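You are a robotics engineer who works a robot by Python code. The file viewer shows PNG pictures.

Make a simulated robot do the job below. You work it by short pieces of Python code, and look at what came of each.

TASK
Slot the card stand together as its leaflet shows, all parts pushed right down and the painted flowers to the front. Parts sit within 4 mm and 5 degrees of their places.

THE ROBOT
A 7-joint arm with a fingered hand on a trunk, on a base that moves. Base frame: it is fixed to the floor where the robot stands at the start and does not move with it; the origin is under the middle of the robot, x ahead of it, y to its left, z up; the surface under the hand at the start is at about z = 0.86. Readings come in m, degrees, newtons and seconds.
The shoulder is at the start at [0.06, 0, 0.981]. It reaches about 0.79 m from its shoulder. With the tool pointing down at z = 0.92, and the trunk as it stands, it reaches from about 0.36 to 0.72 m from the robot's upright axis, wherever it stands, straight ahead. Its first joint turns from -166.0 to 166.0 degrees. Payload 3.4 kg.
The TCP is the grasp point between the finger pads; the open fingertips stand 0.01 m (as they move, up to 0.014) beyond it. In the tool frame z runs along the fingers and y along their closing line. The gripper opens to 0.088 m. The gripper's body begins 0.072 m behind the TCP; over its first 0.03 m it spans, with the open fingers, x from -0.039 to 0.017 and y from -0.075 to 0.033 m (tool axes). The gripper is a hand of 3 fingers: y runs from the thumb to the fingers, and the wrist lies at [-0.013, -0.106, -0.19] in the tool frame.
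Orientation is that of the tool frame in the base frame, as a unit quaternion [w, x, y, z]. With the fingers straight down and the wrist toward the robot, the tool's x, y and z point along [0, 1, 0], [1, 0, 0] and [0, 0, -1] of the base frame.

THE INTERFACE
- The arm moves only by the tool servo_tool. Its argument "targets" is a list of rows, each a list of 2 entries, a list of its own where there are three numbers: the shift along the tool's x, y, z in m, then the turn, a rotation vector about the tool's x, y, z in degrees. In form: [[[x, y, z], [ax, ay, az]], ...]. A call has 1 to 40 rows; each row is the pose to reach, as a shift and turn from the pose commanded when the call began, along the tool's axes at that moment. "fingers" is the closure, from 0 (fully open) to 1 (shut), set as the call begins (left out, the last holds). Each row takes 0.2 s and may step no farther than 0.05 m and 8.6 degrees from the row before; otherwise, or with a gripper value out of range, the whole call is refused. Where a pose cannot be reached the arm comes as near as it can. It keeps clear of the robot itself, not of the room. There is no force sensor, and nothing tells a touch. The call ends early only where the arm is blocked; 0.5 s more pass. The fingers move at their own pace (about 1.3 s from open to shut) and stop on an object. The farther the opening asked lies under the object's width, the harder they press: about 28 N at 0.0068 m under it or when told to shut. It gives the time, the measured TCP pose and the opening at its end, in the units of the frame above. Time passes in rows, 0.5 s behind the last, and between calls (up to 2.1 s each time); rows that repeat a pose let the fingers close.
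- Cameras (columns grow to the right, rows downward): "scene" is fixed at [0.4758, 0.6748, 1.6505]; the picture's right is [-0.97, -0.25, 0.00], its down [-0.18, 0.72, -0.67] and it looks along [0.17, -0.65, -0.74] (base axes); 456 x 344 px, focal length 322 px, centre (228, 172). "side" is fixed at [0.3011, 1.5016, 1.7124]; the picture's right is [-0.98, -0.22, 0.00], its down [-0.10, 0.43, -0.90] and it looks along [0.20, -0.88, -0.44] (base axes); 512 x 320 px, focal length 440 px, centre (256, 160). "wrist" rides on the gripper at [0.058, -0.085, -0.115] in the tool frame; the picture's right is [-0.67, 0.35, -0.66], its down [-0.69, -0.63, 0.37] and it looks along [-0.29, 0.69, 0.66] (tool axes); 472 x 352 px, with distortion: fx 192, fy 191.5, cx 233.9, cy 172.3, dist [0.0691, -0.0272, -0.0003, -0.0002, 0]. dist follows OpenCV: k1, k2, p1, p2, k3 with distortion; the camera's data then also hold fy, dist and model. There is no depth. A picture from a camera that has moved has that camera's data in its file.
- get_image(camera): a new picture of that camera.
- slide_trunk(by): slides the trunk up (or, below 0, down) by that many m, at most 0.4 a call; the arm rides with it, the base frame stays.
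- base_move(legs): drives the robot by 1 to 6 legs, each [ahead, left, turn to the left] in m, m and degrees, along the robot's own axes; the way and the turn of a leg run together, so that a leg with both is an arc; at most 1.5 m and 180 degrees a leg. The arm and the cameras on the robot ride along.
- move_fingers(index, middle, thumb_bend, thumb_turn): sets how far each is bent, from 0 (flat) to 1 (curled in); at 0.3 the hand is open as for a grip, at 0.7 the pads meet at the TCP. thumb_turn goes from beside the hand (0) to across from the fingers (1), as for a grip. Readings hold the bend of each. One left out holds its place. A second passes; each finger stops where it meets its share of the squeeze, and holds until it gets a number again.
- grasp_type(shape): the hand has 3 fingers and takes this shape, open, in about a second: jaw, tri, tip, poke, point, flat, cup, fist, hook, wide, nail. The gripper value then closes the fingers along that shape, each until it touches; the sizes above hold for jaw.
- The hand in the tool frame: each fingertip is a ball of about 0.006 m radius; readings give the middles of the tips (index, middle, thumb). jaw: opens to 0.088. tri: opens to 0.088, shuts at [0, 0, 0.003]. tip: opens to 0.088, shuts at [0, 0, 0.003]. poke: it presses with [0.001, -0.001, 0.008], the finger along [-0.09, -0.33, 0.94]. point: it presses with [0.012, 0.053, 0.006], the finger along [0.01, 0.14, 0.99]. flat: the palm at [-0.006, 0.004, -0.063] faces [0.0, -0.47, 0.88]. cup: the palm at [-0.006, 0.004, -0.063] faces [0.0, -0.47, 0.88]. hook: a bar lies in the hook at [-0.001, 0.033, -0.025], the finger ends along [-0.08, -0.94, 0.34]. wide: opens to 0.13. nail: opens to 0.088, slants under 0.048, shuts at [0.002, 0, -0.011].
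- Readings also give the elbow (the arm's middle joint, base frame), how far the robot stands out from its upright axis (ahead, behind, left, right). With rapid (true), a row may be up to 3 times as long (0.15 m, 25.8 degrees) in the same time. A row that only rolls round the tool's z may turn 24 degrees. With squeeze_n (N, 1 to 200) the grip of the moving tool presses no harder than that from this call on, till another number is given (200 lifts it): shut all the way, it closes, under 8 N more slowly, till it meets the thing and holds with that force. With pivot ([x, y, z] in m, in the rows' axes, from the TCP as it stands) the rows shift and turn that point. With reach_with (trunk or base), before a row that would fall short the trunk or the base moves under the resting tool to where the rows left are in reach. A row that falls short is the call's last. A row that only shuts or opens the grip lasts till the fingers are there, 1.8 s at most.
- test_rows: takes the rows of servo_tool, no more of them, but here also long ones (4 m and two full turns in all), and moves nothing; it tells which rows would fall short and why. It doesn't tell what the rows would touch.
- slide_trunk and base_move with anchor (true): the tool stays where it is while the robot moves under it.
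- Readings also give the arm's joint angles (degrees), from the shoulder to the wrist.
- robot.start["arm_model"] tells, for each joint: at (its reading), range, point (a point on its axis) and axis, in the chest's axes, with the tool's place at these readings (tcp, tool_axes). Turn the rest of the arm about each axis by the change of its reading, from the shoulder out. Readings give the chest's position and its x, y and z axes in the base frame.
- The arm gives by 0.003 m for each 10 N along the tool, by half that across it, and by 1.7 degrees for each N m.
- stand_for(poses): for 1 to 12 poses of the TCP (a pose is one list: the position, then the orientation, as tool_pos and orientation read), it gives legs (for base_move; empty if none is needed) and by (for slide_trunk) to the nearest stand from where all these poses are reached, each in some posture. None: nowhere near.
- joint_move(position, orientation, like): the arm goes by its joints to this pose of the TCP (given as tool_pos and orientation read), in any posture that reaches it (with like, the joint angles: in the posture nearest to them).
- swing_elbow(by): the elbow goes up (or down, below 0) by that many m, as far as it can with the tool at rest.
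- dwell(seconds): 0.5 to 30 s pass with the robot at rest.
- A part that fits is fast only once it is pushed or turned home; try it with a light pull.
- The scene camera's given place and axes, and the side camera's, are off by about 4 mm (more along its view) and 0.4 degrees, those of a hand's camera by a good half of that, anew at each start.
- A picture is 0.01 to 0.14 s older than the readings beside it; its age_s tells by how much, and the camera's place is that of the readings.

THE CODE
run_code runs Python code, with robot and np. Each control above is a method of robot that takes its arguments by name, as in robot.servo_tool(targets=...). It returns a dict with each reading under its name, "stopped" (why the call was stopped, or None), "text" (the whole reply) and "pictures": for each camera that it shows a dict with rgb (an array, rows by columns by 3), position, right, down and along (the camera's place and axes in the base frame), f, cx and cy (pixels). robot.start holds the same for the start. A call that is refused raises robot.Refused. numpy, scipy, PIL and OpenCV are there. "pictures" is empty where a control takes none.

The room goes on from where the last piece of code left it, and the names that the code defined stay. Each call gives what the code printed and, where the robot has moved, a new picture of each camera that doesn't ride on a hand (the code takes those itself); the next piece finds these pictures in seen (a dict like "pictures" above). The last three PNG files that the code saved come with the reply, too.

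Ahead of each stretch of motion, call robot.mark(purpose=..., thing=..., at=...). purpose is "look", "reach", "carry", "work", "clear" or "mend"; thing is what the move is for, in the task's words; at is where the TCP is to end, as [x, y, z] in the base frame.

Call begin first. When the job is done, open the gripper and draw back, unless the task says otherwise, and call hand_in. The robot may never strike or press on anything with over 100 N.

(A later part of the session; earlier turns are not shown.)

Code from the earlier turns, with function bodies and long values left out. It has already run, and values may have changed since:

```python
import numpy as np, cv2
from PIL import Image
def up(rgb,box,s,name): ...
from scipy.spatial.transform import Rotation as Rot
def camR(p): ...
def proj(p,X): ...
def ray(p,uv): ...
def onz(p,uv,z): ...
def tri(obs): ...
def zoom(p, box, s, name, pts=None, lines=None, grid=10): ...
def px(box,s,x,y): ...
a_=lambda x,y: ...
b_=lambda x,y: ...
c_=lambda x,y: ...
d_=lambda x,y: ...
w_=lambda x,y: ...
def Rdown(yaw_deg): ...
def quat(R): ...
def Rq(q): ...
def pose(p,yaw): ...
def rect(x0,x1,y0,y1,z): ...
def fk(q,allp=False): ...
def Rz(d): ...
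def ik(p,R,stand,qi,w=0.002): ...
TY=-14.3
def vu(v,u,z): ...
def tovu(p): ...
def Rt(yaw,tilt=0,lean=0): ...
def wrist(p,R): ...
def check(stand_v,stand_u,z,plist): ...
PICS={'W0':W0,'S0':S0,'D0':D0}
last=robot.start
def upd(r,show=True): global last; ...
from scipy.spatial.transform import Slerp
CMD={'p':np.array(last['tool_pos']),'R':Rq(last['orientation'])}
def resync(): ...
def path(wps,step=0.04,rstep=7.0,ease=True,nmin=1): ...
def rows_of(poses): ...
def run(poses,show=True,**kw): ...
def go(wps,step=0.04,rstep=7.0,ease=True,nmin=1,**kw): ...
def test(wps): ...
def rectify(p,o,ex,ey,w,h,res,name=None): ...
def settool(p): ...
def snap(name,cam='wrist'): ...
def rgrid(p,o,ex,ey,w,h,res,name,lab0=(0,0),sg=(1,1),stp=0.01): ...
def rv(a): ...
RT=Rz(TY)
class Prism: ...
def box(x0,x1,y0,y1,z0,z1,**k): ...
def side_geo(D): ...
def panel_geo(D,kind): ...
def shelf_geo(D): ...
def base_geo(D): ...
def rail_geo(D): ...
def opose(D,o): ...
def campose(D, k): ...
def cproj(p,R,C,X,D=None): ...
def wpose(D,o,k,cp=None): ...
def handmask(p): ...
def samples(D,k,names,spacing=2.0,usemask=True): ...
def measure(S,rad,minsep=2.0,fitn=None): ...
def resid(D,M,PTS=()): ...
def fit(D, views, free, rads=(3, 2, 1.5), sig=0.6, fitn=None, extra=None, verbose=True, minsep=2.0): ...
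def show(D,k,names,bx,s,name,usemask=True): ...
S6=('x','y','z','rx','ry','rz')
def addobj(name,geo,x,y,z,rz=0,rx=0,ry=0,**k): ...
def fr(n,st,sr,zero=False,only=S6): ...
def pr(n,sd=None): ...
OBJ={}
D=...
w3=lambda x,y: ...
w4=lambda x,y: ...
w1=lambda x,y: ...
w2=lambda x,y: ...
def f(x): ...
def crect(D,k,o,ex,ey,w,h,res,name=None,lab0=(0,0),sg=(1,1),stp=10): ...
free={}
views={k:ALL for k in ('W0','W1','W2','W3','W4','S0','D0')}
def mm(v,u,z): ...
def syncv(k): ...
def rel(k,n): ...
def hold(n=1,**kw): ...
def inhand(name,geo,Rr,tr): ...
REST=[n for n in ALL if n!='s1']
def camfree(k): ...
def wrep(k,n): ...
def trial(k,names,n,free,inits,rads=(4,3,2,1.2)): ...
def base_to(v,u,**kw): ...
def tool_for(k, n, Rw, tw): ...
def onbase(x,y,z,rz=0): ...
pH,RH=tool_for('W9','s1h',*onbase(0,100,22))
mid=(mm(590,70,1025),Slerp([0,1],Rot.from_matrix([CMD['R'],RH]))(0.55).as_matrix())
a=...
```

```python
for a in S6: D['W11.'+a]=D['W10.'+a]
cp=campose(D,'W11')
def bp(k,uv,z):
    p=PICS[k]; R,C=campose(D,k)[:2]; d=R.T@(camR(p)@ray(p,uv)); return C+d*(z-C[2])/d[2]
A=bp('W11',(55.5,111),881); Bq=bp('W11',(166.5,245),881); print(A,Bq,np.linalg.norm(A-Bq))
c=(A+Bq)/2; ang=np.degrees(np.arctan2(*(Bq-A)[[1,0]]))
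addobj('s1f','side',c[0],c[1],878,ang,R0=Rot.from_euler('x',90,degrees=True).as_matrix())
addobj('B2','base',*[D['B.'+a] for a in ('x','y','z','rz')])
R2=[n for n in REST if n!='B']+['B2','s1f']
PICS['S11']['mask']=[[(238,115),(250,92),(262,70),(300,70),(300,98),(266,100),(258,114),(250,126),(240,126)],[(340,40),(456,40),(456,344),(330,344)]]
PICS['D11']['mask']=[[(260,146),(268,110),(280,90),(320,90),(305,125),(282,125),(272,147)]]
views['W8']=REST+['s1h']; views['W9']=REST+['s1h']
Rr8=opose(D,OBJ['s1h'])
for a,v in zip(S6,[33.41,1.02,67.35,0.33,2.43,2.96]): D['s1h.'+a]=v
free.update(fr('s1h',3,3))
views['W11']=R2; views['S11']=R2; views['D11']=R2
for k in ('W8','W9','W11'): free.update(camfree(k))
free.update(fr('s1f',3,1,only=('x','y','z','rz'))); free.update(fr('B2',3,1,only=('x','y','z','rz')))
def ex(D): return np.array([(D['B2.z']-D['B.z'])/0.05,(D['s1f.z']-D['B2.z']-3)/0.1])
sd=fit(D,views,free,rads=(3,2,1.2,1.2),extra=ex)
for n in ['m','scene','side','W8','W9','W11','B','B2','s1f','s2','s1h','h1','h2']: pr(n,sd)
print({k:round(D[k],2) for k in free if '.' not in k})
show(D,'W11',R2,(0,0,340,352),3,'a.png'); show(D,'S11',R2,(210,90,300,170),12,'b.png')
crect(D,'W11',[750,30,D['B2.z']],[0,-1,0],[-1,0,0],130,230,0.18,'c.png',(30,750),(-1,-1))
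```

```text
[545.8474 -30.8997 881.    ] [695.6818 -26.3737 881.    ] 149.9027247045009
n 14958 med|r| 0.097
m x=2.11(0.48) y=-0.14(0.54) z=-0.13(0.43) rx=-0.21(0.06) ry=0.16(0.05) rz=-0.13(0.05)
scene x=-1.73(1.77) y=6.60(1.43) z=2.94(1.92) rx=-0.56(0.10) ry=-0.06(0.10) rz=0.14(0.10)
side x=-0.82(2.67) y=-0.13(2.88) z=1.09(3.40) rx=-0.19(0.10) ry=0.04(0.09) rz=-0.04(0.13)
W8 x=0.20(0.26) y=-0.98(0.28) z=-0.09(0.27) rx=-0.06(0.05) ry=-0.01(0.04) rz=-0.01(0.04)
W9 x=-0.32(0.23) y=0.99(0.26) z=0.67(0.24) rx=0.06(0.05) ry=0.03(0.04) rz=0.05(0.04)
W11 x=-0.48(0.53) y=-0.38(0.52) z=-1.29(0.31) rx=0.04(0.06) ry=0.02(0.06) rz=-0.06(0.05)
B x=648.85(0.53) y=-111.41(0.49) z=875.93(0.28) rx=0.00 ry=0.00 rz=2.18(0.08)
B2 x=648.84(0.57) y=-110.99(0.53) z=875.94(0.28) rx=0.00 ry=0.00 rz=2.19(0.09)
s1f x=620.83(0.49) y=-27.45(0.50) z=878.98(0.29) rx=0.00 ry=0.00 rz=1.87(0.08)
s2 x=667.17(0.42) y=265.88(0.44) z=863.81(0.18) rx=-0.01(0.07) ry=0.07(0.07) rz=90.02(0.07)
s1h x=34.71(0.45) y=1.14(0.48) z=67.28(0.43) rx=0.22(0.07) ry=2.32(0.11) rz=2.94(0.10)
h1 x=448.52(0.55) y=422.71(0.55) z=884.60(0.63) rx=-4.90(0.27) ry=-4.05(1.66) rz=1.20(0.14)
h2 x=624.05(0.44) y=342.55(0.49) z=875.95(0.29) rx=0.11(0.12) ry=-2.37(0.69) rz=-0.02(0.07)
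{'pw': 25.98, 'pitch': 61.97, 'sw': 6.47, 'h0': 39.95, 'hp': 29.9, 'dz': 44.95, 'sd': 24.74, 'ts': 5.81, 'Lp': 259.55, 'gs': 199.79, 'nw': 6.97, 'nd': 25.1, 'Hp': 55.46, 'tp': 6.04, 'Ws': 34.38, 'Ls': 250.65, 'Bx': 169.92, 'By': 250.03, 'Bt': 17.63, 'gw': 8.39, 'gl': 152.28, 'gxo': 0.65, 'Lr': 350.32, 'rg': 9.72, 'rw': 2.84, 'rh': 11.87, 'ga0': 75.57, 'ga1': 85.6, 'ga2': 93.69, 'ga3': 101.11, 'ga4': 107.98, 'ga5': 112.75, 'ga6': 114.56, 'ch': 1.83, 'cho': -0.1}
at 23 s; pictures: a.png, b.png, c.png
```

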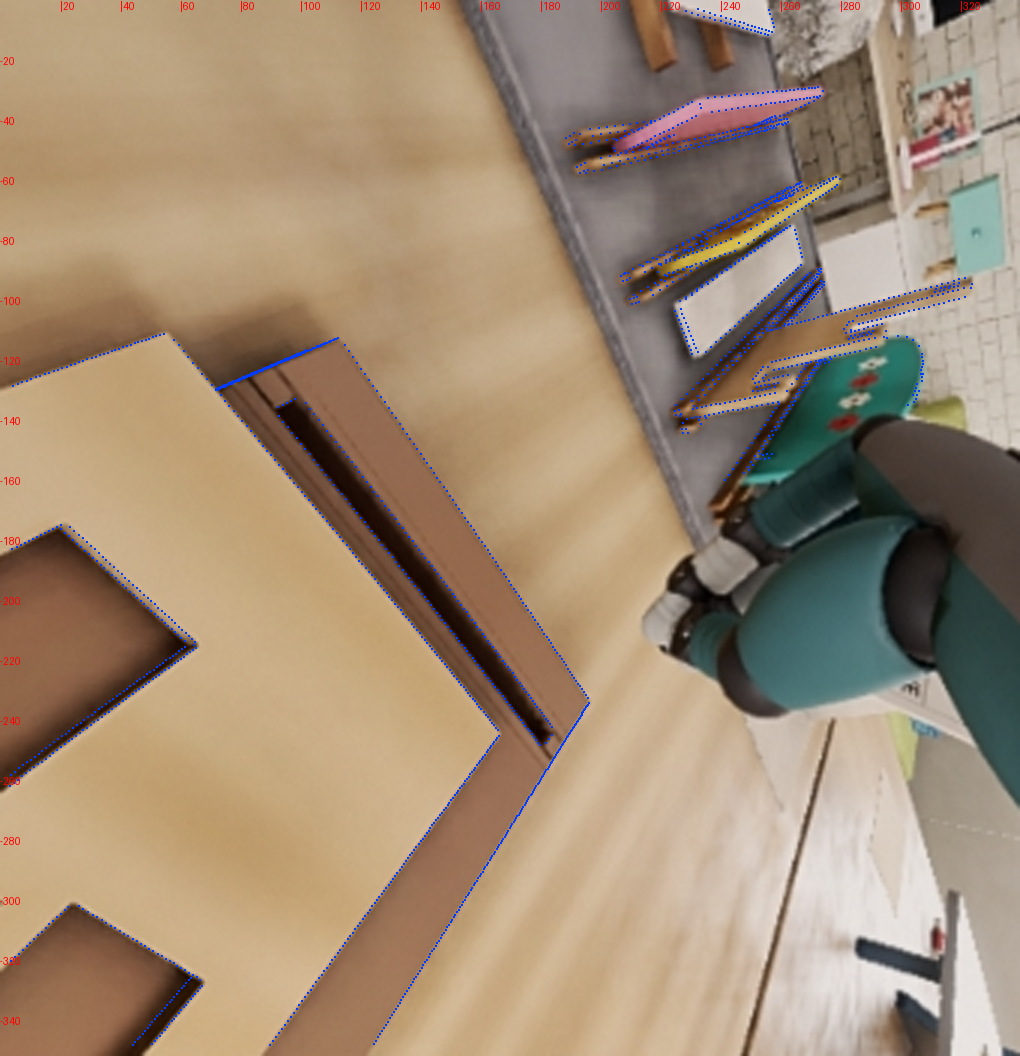

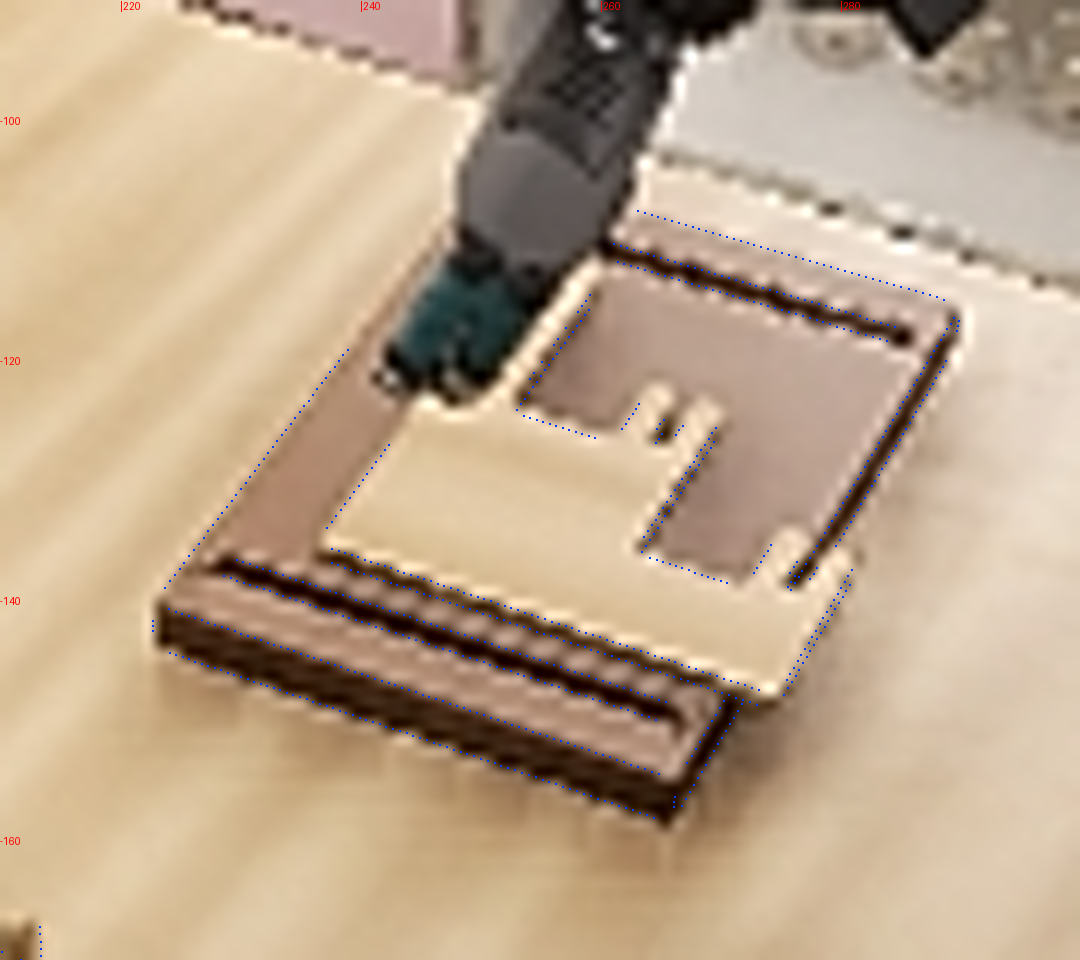

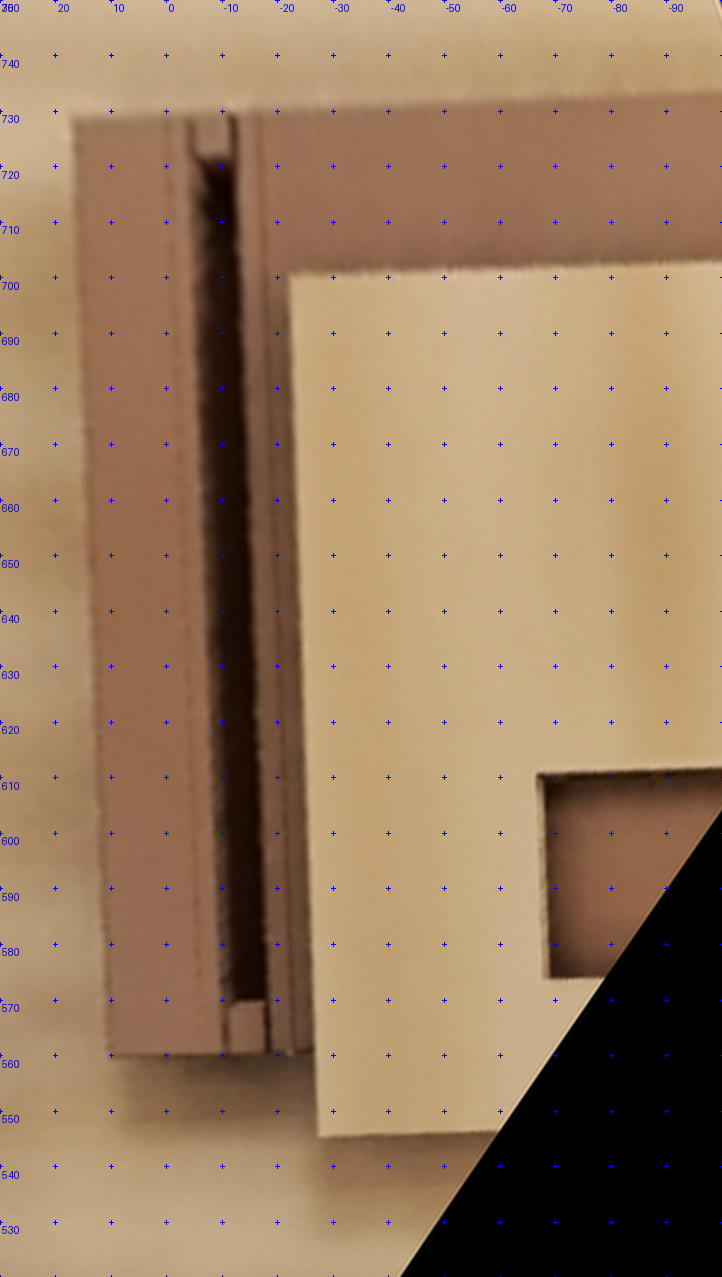

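```python
OBJ['B'],OBJ['B2']
for a in ('x','y','z','rz'): pass
syncv('W11')
Rf,tf=opose(D,OBJ['s1f'])
pin=Rf@np.array([0,0,101.])+tf; print('pinch',pin)
RN=Rt(TY+D['s1f.rz'],0)
piv=Rf@np.array([0,-3.,0])+tf; axf=Rf[:,0]; print(piv,Rf)
def erect(p_mm,R,a):
    Q=rv(-axf*a); return mm(*(Q@(p_mm-piv)+piv)),RT@Q@RT.T@R
pg=np.array([pin[0],pin[1],879.])
for a in (30,60,90): print(tovu(erect(pg,RN,a)[0])*1000,np.round(RT.T@erect(pg,RN,a)[1],2).tolist())
wps=[(mm(pin[0],pin[1],925),RN),(mm(*pg),RN)]+[erect(pg,RN,a) for a in (30,60,90)]
e=erect(pg,RN,90); wps+=[(e[0]+mm(24,12,-12),e[1])]
rows=rows_of(wps); print(robot.test_rows(targets=rows)['text'])
x,y,h=last['robot x, y, heading']; q=np.array(last['joint angles'])
for p,R in wps:
    q,e=ik(p,R,(x,y,h,1.102),q); print(np.round(q),round(e,1),tovu(wrist(p,R)))
```

```text
pinch [ 624.1305 -128.3983  878.9819]
[620.8281 -27.4523 875.9819] [[ 0.9995 -0.      0.0327]
 [ 0.0327  0.     -0.9995]
 [ 0.      1.      0.    ]]
[ 623.6387 -113.3659  929.0957] [[-0.03, 1.0, 0.02], [0.87, 0.03, -0.5], [-0.5, 0.0, -0.87]]
[622.3938 -75.313  964.9595] [[-0.02, 1.0, 0.03], [0.5, 0.03, -0.87], [-0.87, 0.0, -0.5]]
[620.7295 -24.4358 976.9819] [[-0.0, 1.0, 0.03], [-0.0, 0.03, -1.0], [-1.0, -0.0, 0.0]]
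every row is in reach
fingertips at the last pose, as now bent (base frame): [[0.619, -0.17, 0.959], [0.621, -0.171, 0.973], [0.622, -0.168, 0.966]]
[ 46.  42.  29.  91.  -2.  18. -30.] 0.0 [ 0.5186 -0.1449  1.115 ]
[ 45.  48.  27.  91.  -3.  12. -31.] 0.0 [ 0.5186 -0.1449  1.069 ]
[-18.  39. -35. 102.   4.   2. -18.] 0.0 [ 0.515  -0.0331  1.1001]
[-60.  72. -73. 104.   9.   8.  -1.] 0.0 [0.5113 0.0792 1.0712]
[-72. 105. -82.  96.   4.  26.  13.] 0.0 [0.5086 0.162  0.99  ]
[-68. 106. -83.  87.   4.  30.  14.] 0.0 [0.5326 0.174  0.978 ]
at 23 s; pictures: scene, side
```

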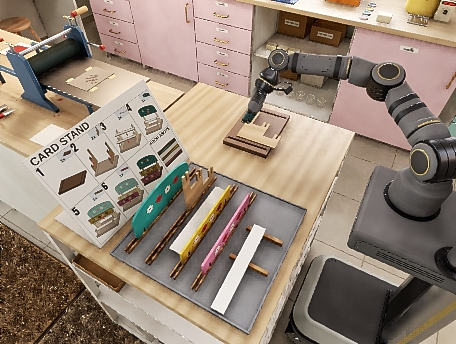

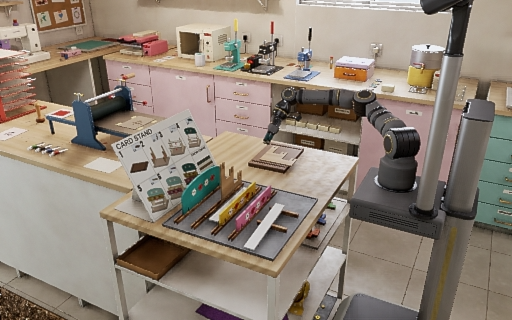

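```python
robot.mark(purpose='mend',thing='first side piece (fallen flat on the base)',at=[float(x) for x in mm(*pg)])
r=upd(robot.grasp_type(shape='nail'))
go([(mm(pin[0],pin[1],945),RN),(mm(pin[0],pin[1],905),RN)],fingers=0.59,squeeze_n=5,rstep=8)
print(last['elbow'],last['shape'])
snap('W12'); snap('S12','scene'); snap('D12','side')
views['W12']=R2; free.update(camfree('W12'))
fit(D,{'W12':R2},fr('W12',1,.2,True),rads=(3,2,1.2)); pr('W12'); print(campose(D,'W12')[3])
show(D,'W12',R2,(60,60,380,352),4,'a.png',usemask=False)
zoom(PICS['S12'],(215,70,305,170),10,'b.png'); zoom(PICS['D12'],(235,100,315,180),12,'c.png')
```

```text
t 23.7 stop None pos [ 0.6293 -0.1739  0.9717] vu [ 0.6528 -0.0131  0.9717] q [0.195, 0.077, 0.978, -0.02] open 0.0797 
  joints [51.0, 73.5, 75.3, 62.6, -29.3, 66.4, -104.8] robot [0.0563, 0.0279, -14.5] chest [0.0543, 0.0273, 1.1021] 
  tips [[0.001, 0.0447, 0.0032], [-0.0068, -0.0038, -0.0394], [-0.0014, -0.0459, 0.0028]] bend [0.34, 0.92, 0.33, 0.98]
t 27.8 stop None pos [ 0.5717 -0.2774  0.9022] vu [ 0.6225 -0.1276  0.9022] q [0.001, 0.776, 0.63, 0.001] open 0.0365 
  joints [50.9, 47.4, 36.4, 90.7, -20.9, 16.4, -16.3] robot [0.0563, 0.0279, -14.5] chest [0.0537, 0.0272, 1.1008] 
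  tips [[0.0007, 0.0233, -0.0113], [-0.0068, -0.0033, -0.0405], [0.0011, -0.0251, -0.0107]] bend [0.63, 0.93, 0.42, 1.0]
  rows 14 err vu mm [-1.6  0.8 -2.8] rot(tool) [-0.16  0.02 -0.57]
[0.217, -0.1738, 1.2575] nail
n 1093 med|r| 0.151
W12 x=-0.74 y=-0.52 z=-0.53 rx=-0.05 ry=0.08 rz=0.04
[ 622.5348 -128.0247  903.437 ]
at 28 s; pictures: scene, side, a.png, b.png, c.png
```

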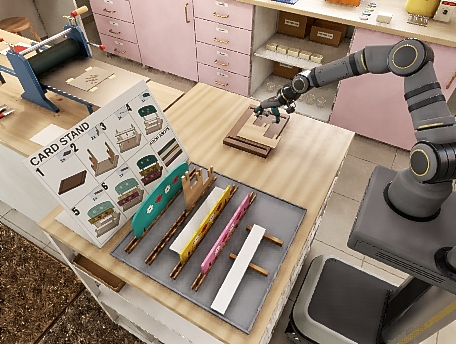

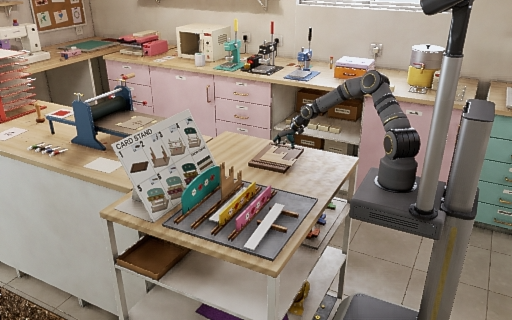

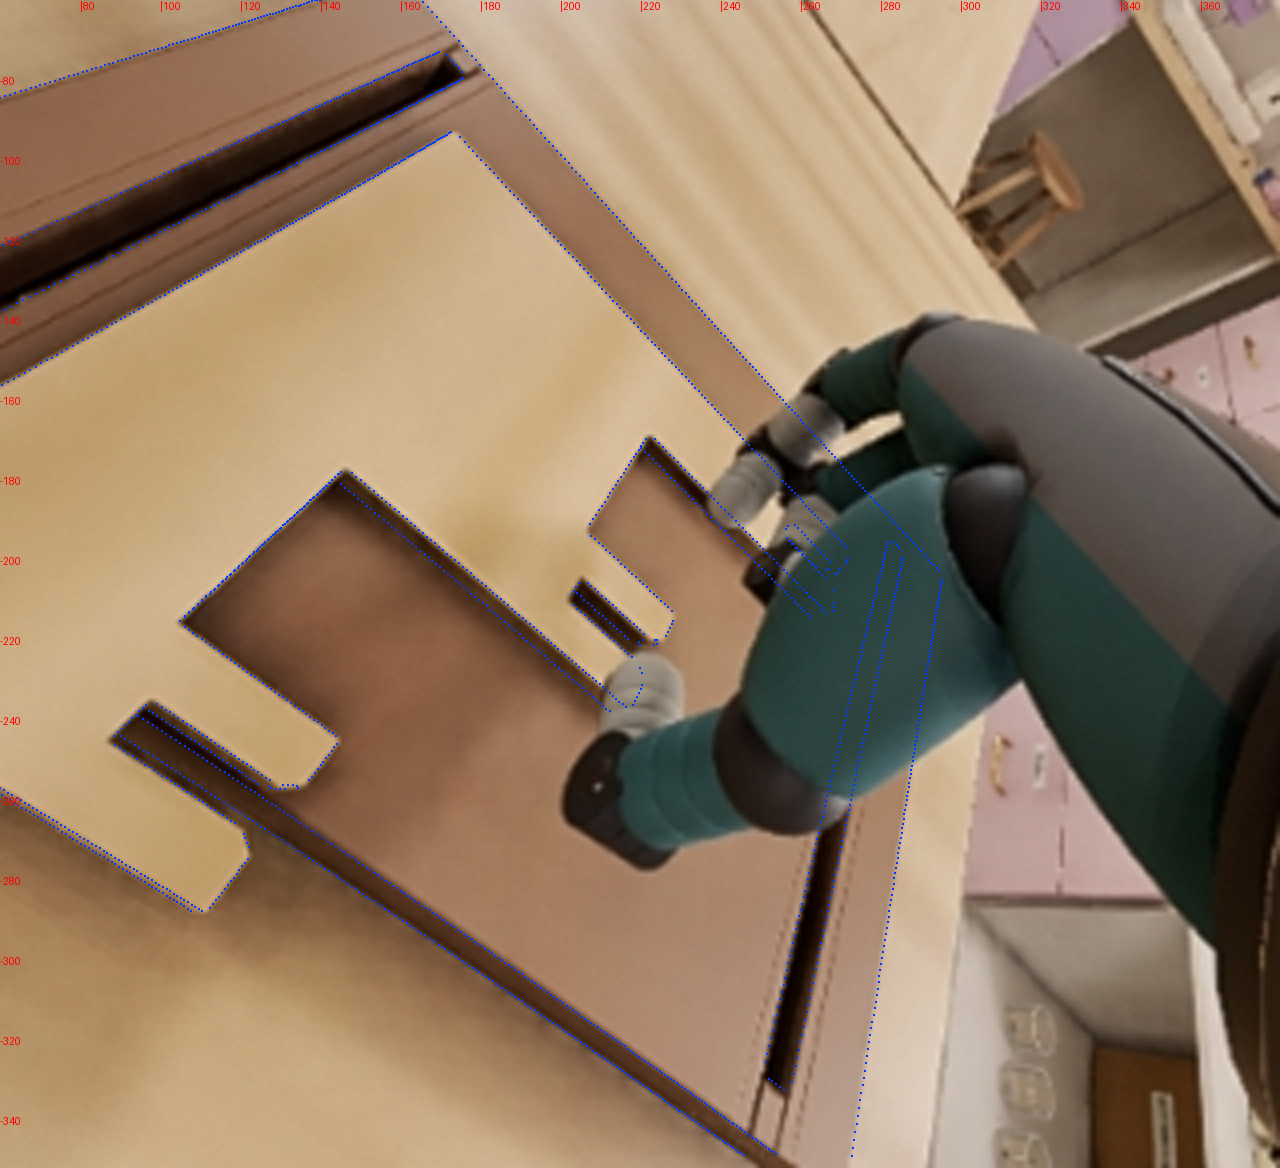

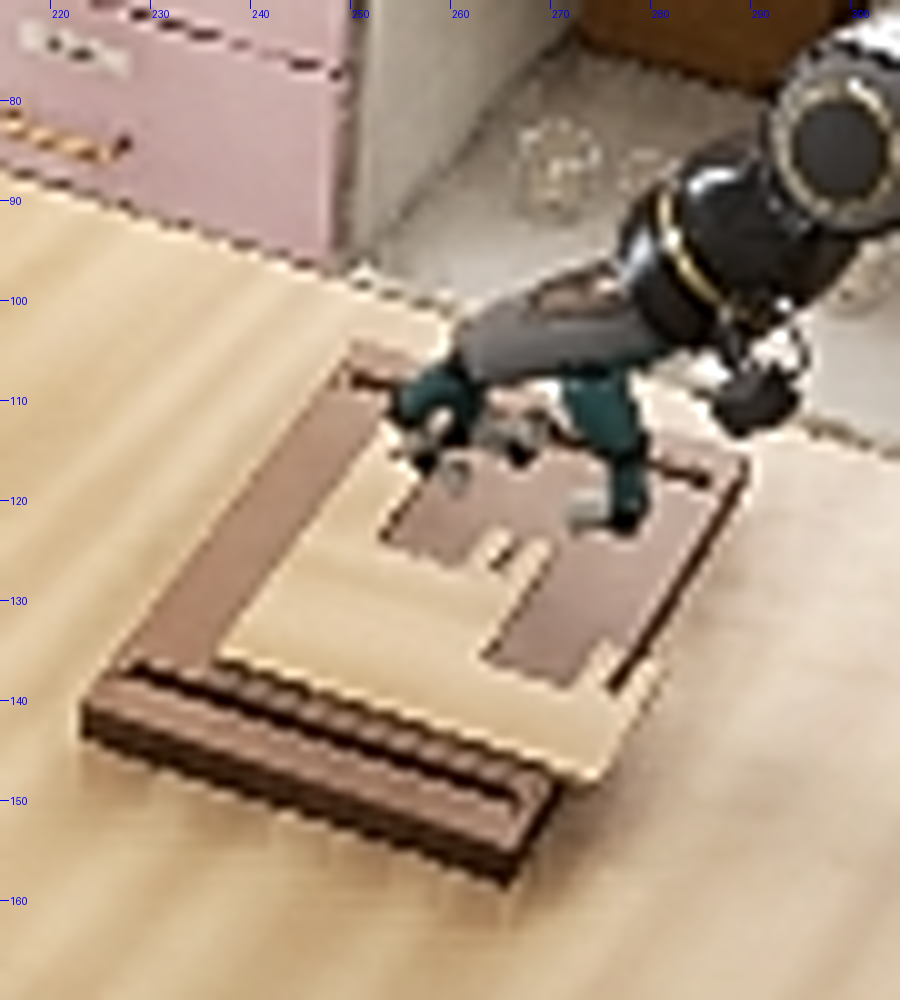

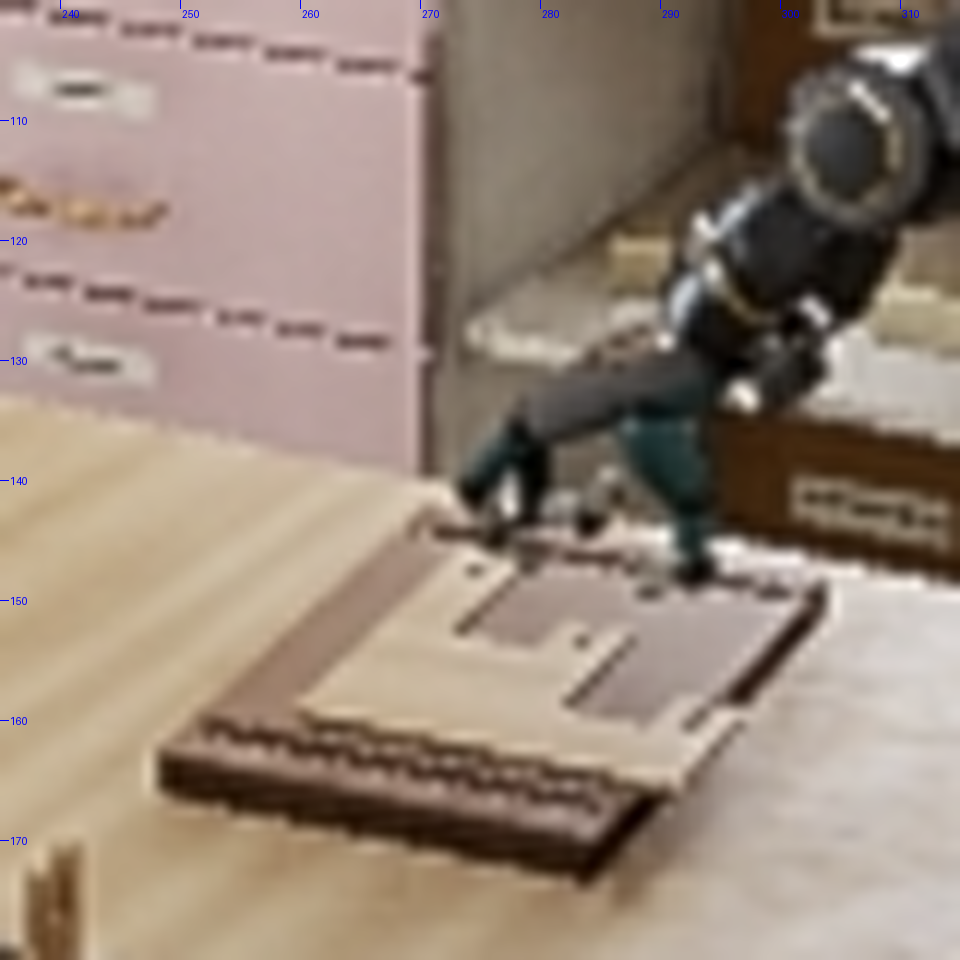

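```python
syncv('W12')
tipmid=np.array([0.9,-0.9,-11.0])
RNv=RT.T@RN
pin=Rf@np.array([0,0,100.])+tf
pg=np.array([pin[0],pin[1],880.0])-RNv@tipmid; print(pg)
run([(mm(*(pg+[0,0,dz])),RN) for dz in (22,10,3,0)])
snap('W13')
hold(1,fingers=1.0,squeeze_n=5)
snap('W14'); snap('S14','scene'); snap('D14','side')
R3=[n for n in R2 if n!='s1f']
for k in ('W13','W14'):
    fit(D,{k:R2},fr(k,1,.2,True),rads=(3,2,1.2),fitn=R3); print(campose(D,k)[3])
inhand('s1n','side',*rel('W14','s1f'))
trial('W14',R3+['s1n'],'s1n',fr('s1n',3,2),[{},{'z':-1},{'y':1},{'y':-1}])
wrep('W14','s1n');wrep('W14','s1f')
zoom(PICS['W13'],(160,130,320,290),7,'a.png'); show(D,'W14',R3+['s1n'],(160,130,320,290),7,'b.png',usemask=False);zoom(PICS['D14'],(235,110,315,180),12,'c.png')
```

```text
[ 625.0267 -128.269   869.    ]
t 29.1 stop None pos [ 0.5774 -0.2777  0.8727] vu [ 0.6281 -0.1265  0.8727] q [0.003, 0.779, 0.627, 0.002] open 0.0369 
  joints [48.0, 51.3, 33.1, 89.3, -21.8, 12.8, -15.5] robot [0.0563, 0.0279, -14.5] chest [0.0532, 0.0284, 1.1012] 
  tips [[0.0007, 0.0233, -0.0113], [-0.0068, -0.0033, -0.0405], [0.0003, -0.0245, -0.0121]] bend [0.63, 0.93, 0.42, 1.0]
  rows 4 err vu mm [3.1 1.8 3.7] rot(tool) [-0.41 -0.04 -0.09]
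t 29.9 stop None pos [ 0.5779 -0.2777  0.8727] vu [ 0.6286 -0.1264  0.8727] q [0.004, 0.779, 0.627, 0.002] open 0.0278 
  joints [48.0, 51.4, 33.1, 89.3, -21.8, 12.6, -15.5] robot [0.0563, 0.0279, -14.5] chest [0.0534, 0.0284, 1.1011] 
  tips [[0.0019, 0.0183, -0.0108], [-0.0068, -0.0033, -0.0405], [0.0007, -0.0212, -0.0128]] bend [0.71, 0.93, 0.48, 1.0]
  rows 1 err vu mm [3.6 1.9 3.7] rot(tool) [-0.5  -0.11 -0.09]
n 725 med|r| 0.233
[ 625.9533 -127.5054  873.1986]
n 738 med|r| 0.226
[ 626.431  -127.4417  873.0989]
{} 326.1 365 [100.0, -2.06, -6.01, -0.15, 0.15, -1.08]
{'z': -1} 326.1 365 [100.0, -2.06, -6.02, -0.15, 0.16, -1.08]
{'y': 1} 326.1 365 [100.0, -2.06, -6.01, -0.15, 0.15, -1.08]
{'y': -1} 326.1 365 [100.0, -2.06, -6.01, -0.15, 0.15, -1.08]
s1n in W14 pos [620.9  -27.57 879.06] yaw,pitch,roll [ 2.95 -0.15 90.14]
s1f in W14 pos [620.83 -27.45 878.98] yaw,pitch,roll [ 1.87  0.   90.  ]
at 30 s; pictures: scene, side, a.png, b.png, c.png
```

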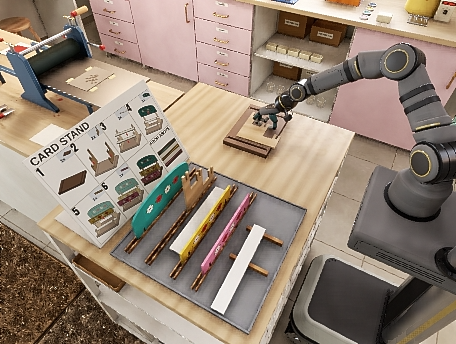

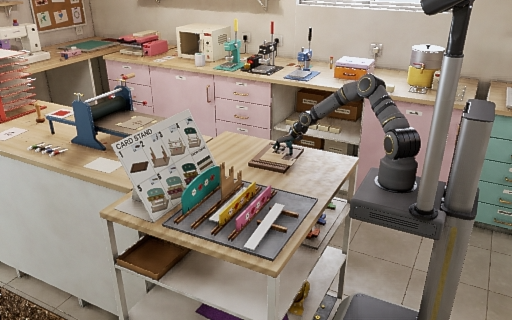

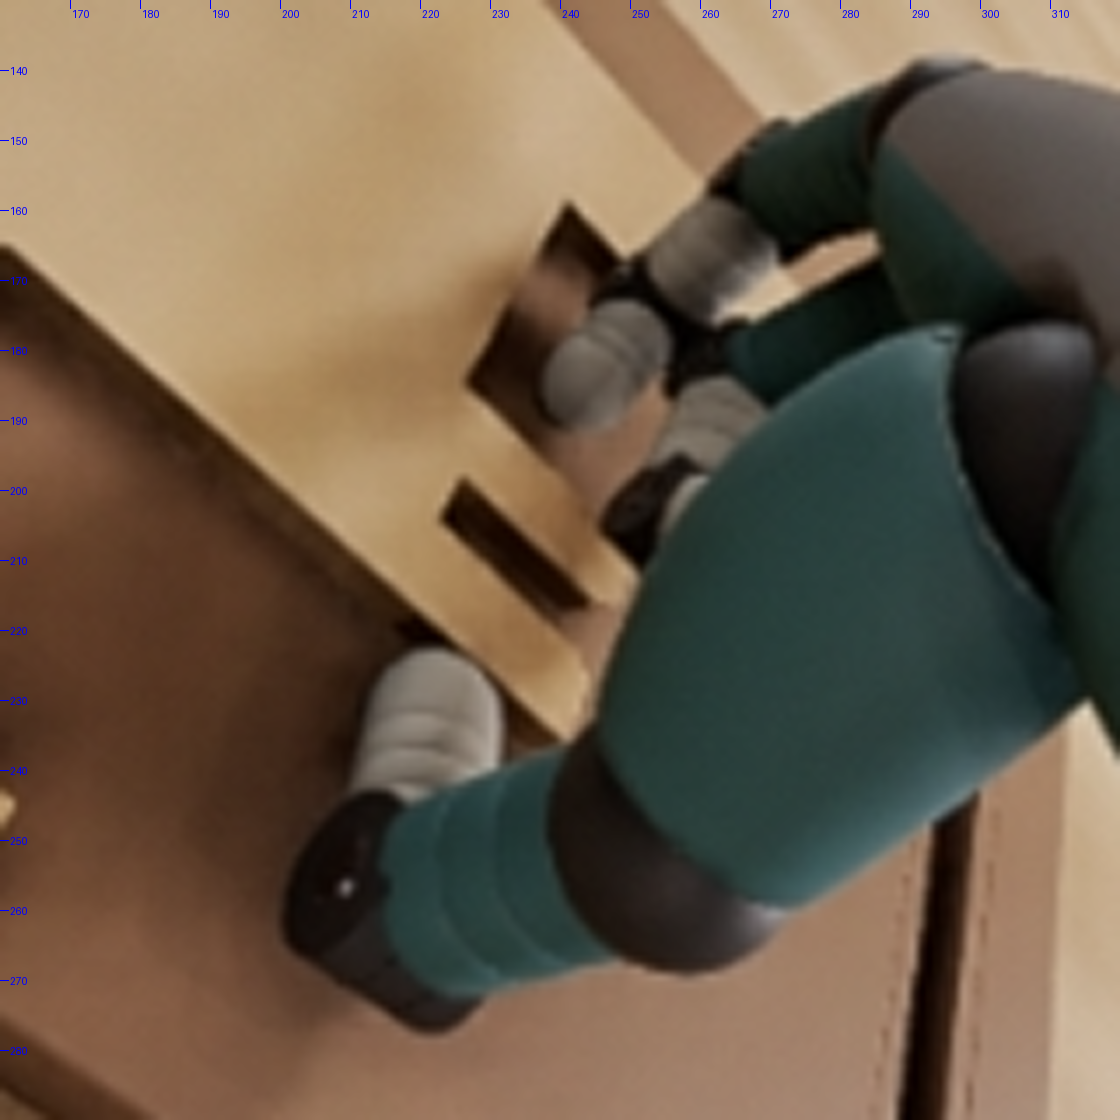

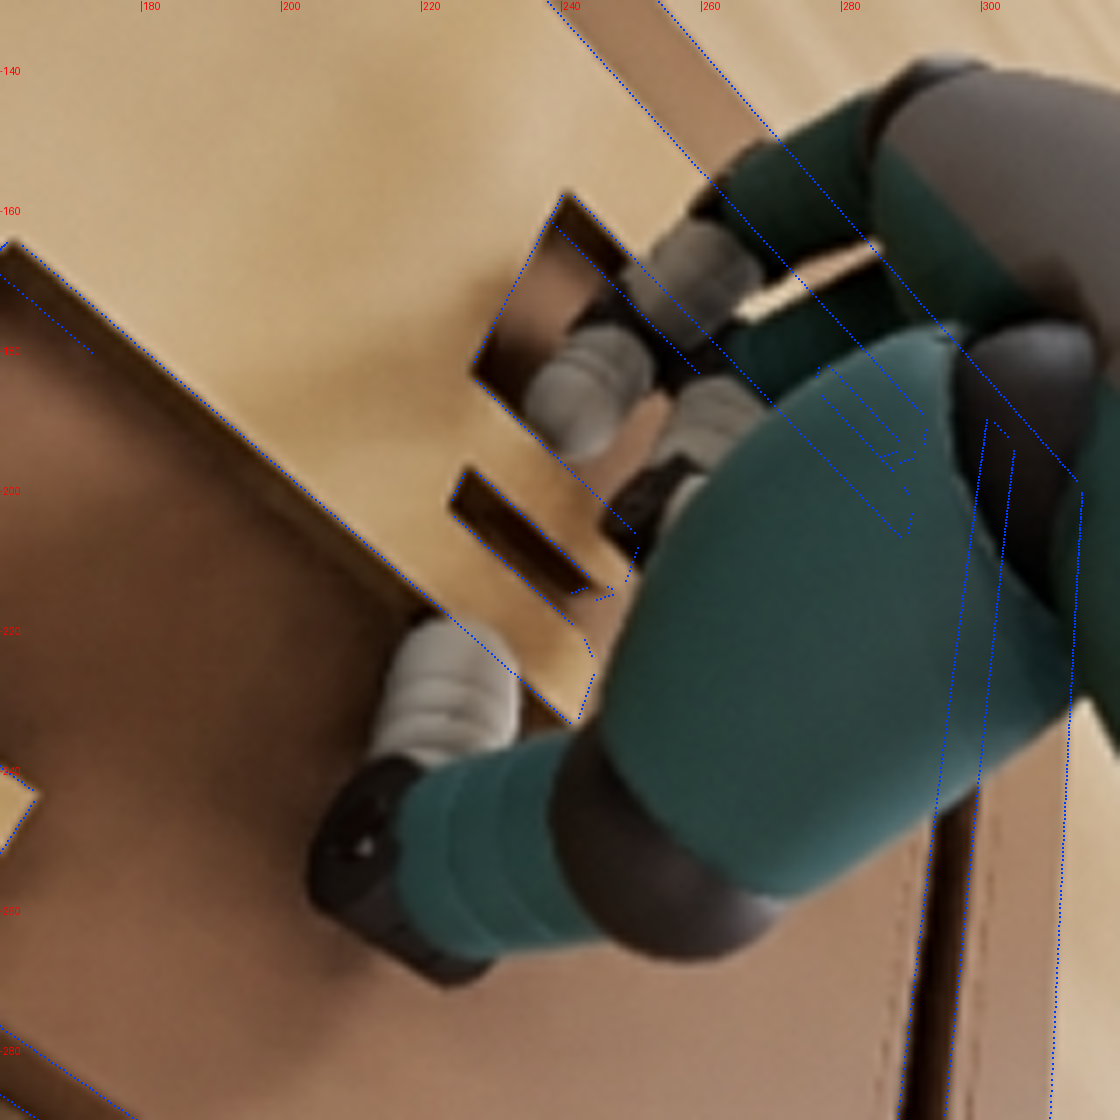

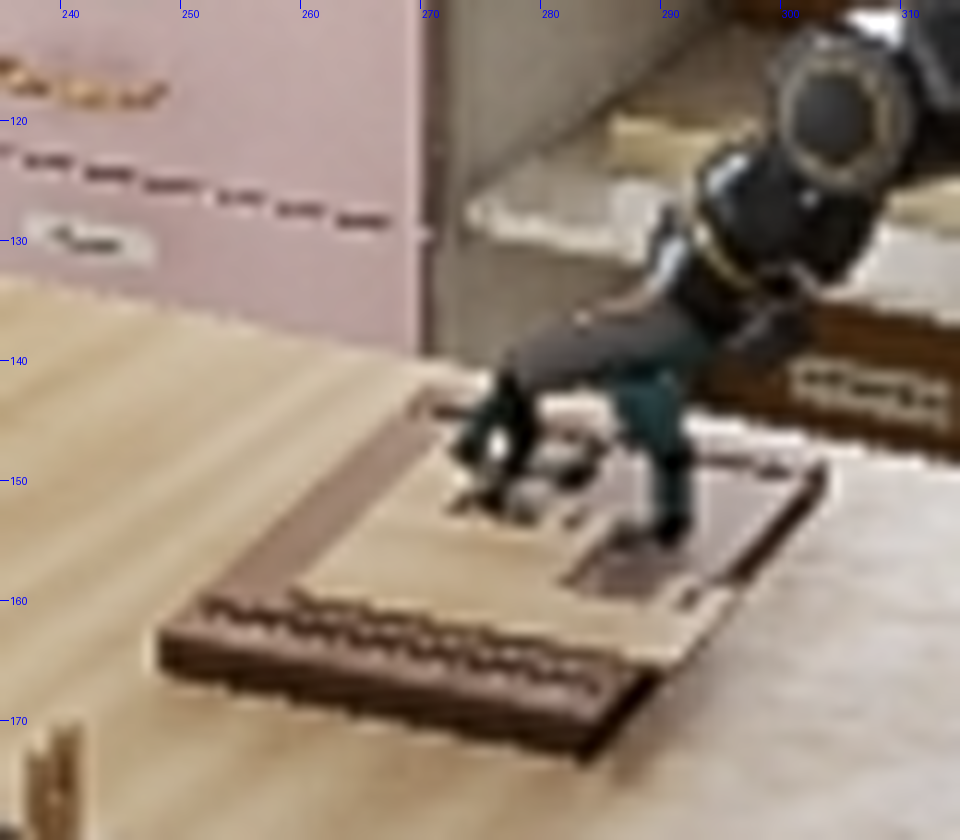

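```python
Rf,tf=wpose(D,OBJ['s1n'],'W14'); axf=Rf[:,0].copy(); axf[2]=0; axf/=np.linalg.norm(axf)
piv=Rf@np.array([0,-3.,0])+tf; piv[2]=D['B2.z']
cp=campose(D,'W14'); pg=cp[3].copy(); RG=RT@cp[2]
run([erect(pg,RG,a) for a in (0,1.5,4,7,10)])
def look(k,static,held,inits=({},),rads=(4,3,2,1.2),sc=False,camsig=(1,.2)):
    snap(k)
    if sc:
        for c,n in (('scene','S'),('side','D')): snap(n+k[1:],c); PICS[n+k[1:]]['wview']=k
    names=static+([held] if held else [])
    fit(D,{k:names},fr(k,*camsig,True),rads=(3,2,1.2),fitn=static); pr(k); print('tool',campose(D,k)[3],'cmd',tovu(CMD['p'])*1000)
    if held:
        trial(k,names,held,fr(held,3,3),inits,rads); return wrep(k,held)
look('W15',R3,'s1n',[{},{'ry':3},{'ry':-3},{'ry':8,'z':-14},{'ry':-8,'z':14},{'ry':-4,'z':7}],sc=True)
show(D,'W15',R3+['s1n'],(60,40,340,320),4,'a.png',usemask=False);show(D,'D15',R3+['s1n'],(235,110,315,180),12,'b.png')
```

```text
t 31.4 stop None pos [ 0.5772 -0.2754  0.8905] vu [ 0.6273 -0.1243  0.8905] q [0.059, 0.775, 0.626, -0.063] open 0.0213 
  joints [33.0, 42.1, 17.2, 94.6, -23.7, 6.9, -7.0] robot [0.0563, 0.0279, -14.5] chest [0.0542, 0.0283, 1.0996] 
  tips [[0.0014, 0.016, -0.0098], [-0.0073, -0.0022, -0.0474], [0.0011, -0.0187, -0.0119]] bend [0.71, 0.99, 0.5, 1.0]
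  rows 5 err vu mm [ 1.   2.1 -0. ] rot(tool) [-0.    0.14 -0.15]
n 656 med|r| 0.242
W15 x=-0.56 y=0.51 z=-0.29 rx=-0.03 ry=0.37 rz=-0.13
tool [ 626.3664 -124.9505  891.1447] cmd [ 626.3781 -126.4164  890.5118]
{} 348.8 401 [100.45, -1.54, -5.29, -0.02, 0.44, -1.17]
{'ry': 3} 348.8 401 [100.45, -1.54, -5.3, -0.02, 0.45, -1.17]
{'ry': -3} 348.6 401 [100.45, -1.54, -5.29, -0.02, 0.44, -1.17]
{'ry': 8, 'z': -14} 143.4 370 [100.28, -2.21, -20.94, 0.48, 10.18, -0.45]
{'ry': -8, 'z': 14} 348.4 401 [100.46, -1.54, -5.26, -0.03, 0.41, -1.17]
{'ry': -4, 'z': 7} 347.7 400 [100.46, -1.54, -5.27, -0.03, 0.42, -1.17]
s1n in W15 pos [621.17 -25.12 879.82] yaw,pitch,roll [ 3.15  0.07 80.98]
at 31 s; pictures: scene, side, a.png, b.png
```

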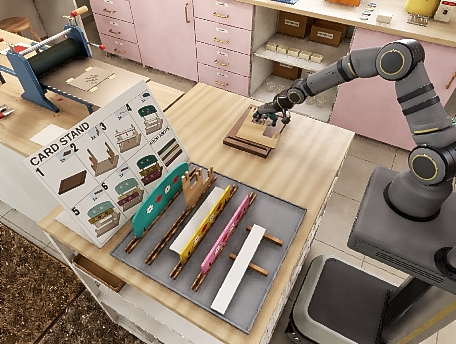

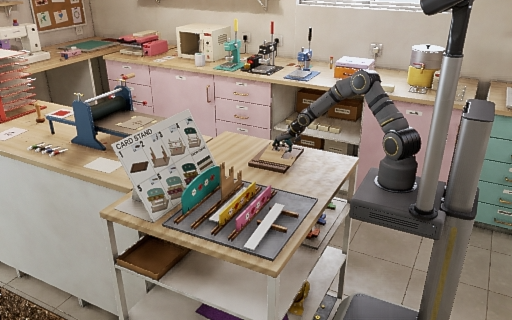

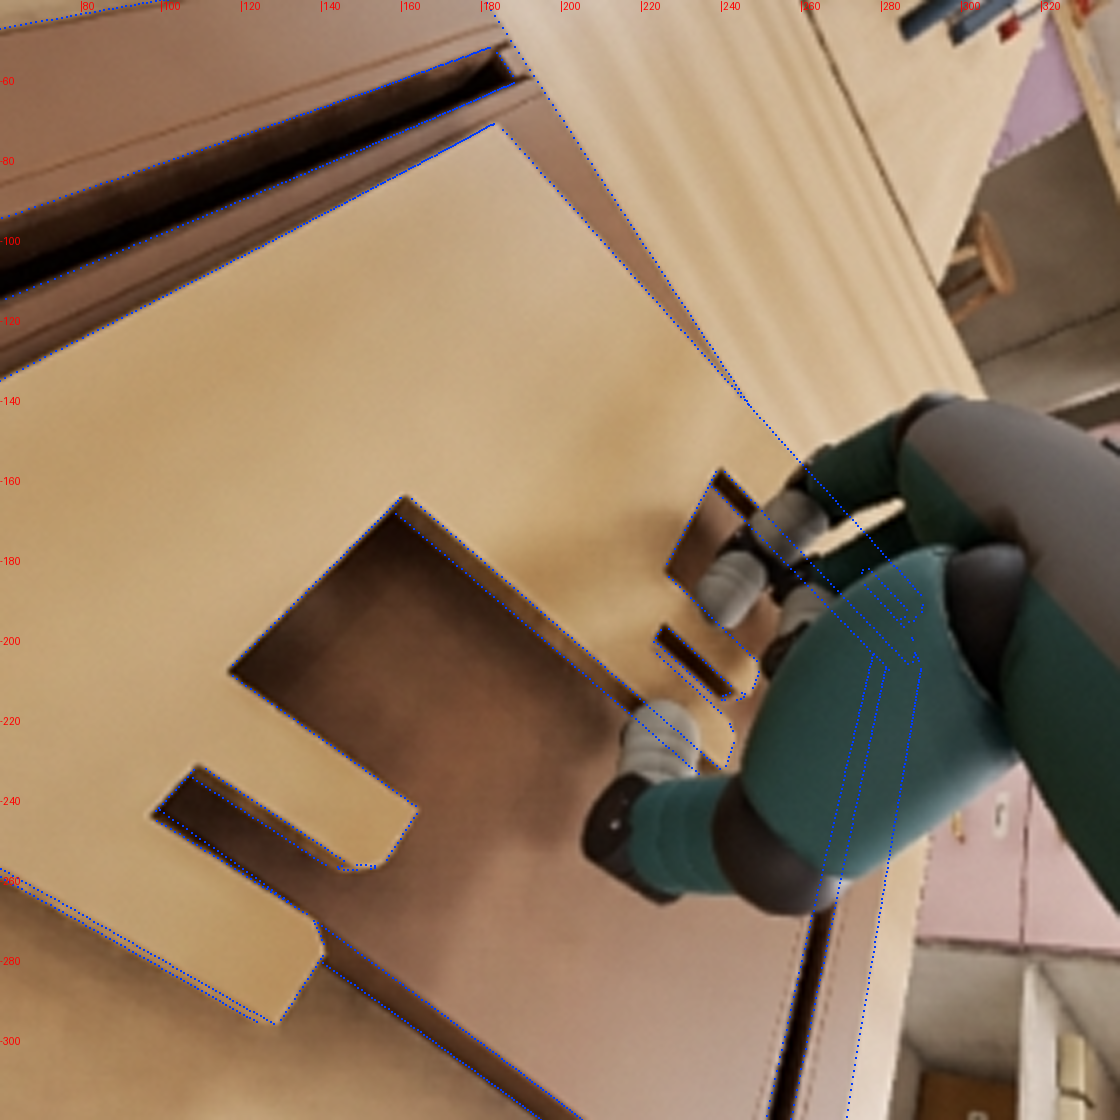

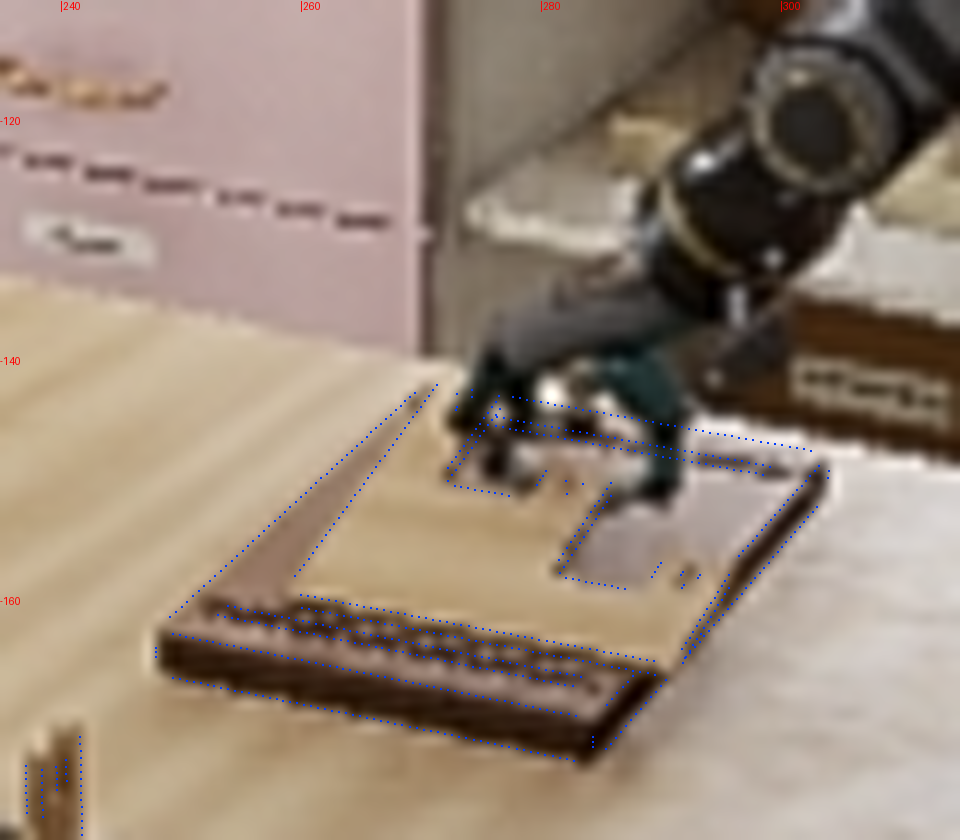

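```python
run([erect(pg,RG,a) for a in (12.5,16,21,26,31,36,41,45.5,48.5,50)])
print(last['elbow'])
look('W16',R3,'s1n',[{},{'ry':3,'z':-5},{'ry':-3,'z':5}],sc=True)
show(D,'W16',R3+['s1n'],(0,0,400,352),3,'a.png',usemask=False)
```

```text
t 33.9 stop None pos [ 0.5835 -0.2438  0.9525] vu [ 0.6256 -0.0921  0.9525] q [0.276, 0.705, 0.569, -0.321] open 0.0212 
  joints [-49.7, 59.2, -63.9, 104.5, -14.8, 1.7, 16.1] robot [0.0563, 0.0279, -14.5] chest [0.055, 0.0276, 1.1009] 
  tips [[0.0014, 0.016, -0.0098], [-0.0071, -0.0025, -0.0477], [0.0011, -0.0187, -0.0119]] bend [0.71, 0.99, 0.5, 1.0]
  rows 10 err vu mm [0.9 1.8 1.8] rot(tool) [-0.15 -0.05  0.18]
[0.3206, 0.1185, 1.2227]
n 463 med|r| 0.121
W16 x=-0.79 y=-0.55 z=-3.10 rx=-0.18 ry=-0.38 rz=-0.10
tool [625.3128 -93.2685 949.1971] cmd [624.7021 -93.9296 950.7393]
{} 281.9 404 [100.81, -2.1, -6.28, -0.43, 1.71, -1.49]
{'ry': 3, 'z': -5} 281.9 404 [100.8, -2.09, -6.31, -0.43, 1.74, -1.49]
{'ry': -3, 'z': 5} 282.0 405 [100.82, -2.1, -6.26, -0.43, 1.69, -1.49]
s1n in W16 pos [621.43 -24.39 875.38] yaw,pitch,roll [ 3.69 -0.13 41.21]
at 34 s; pictures: scene, side, a.png
```

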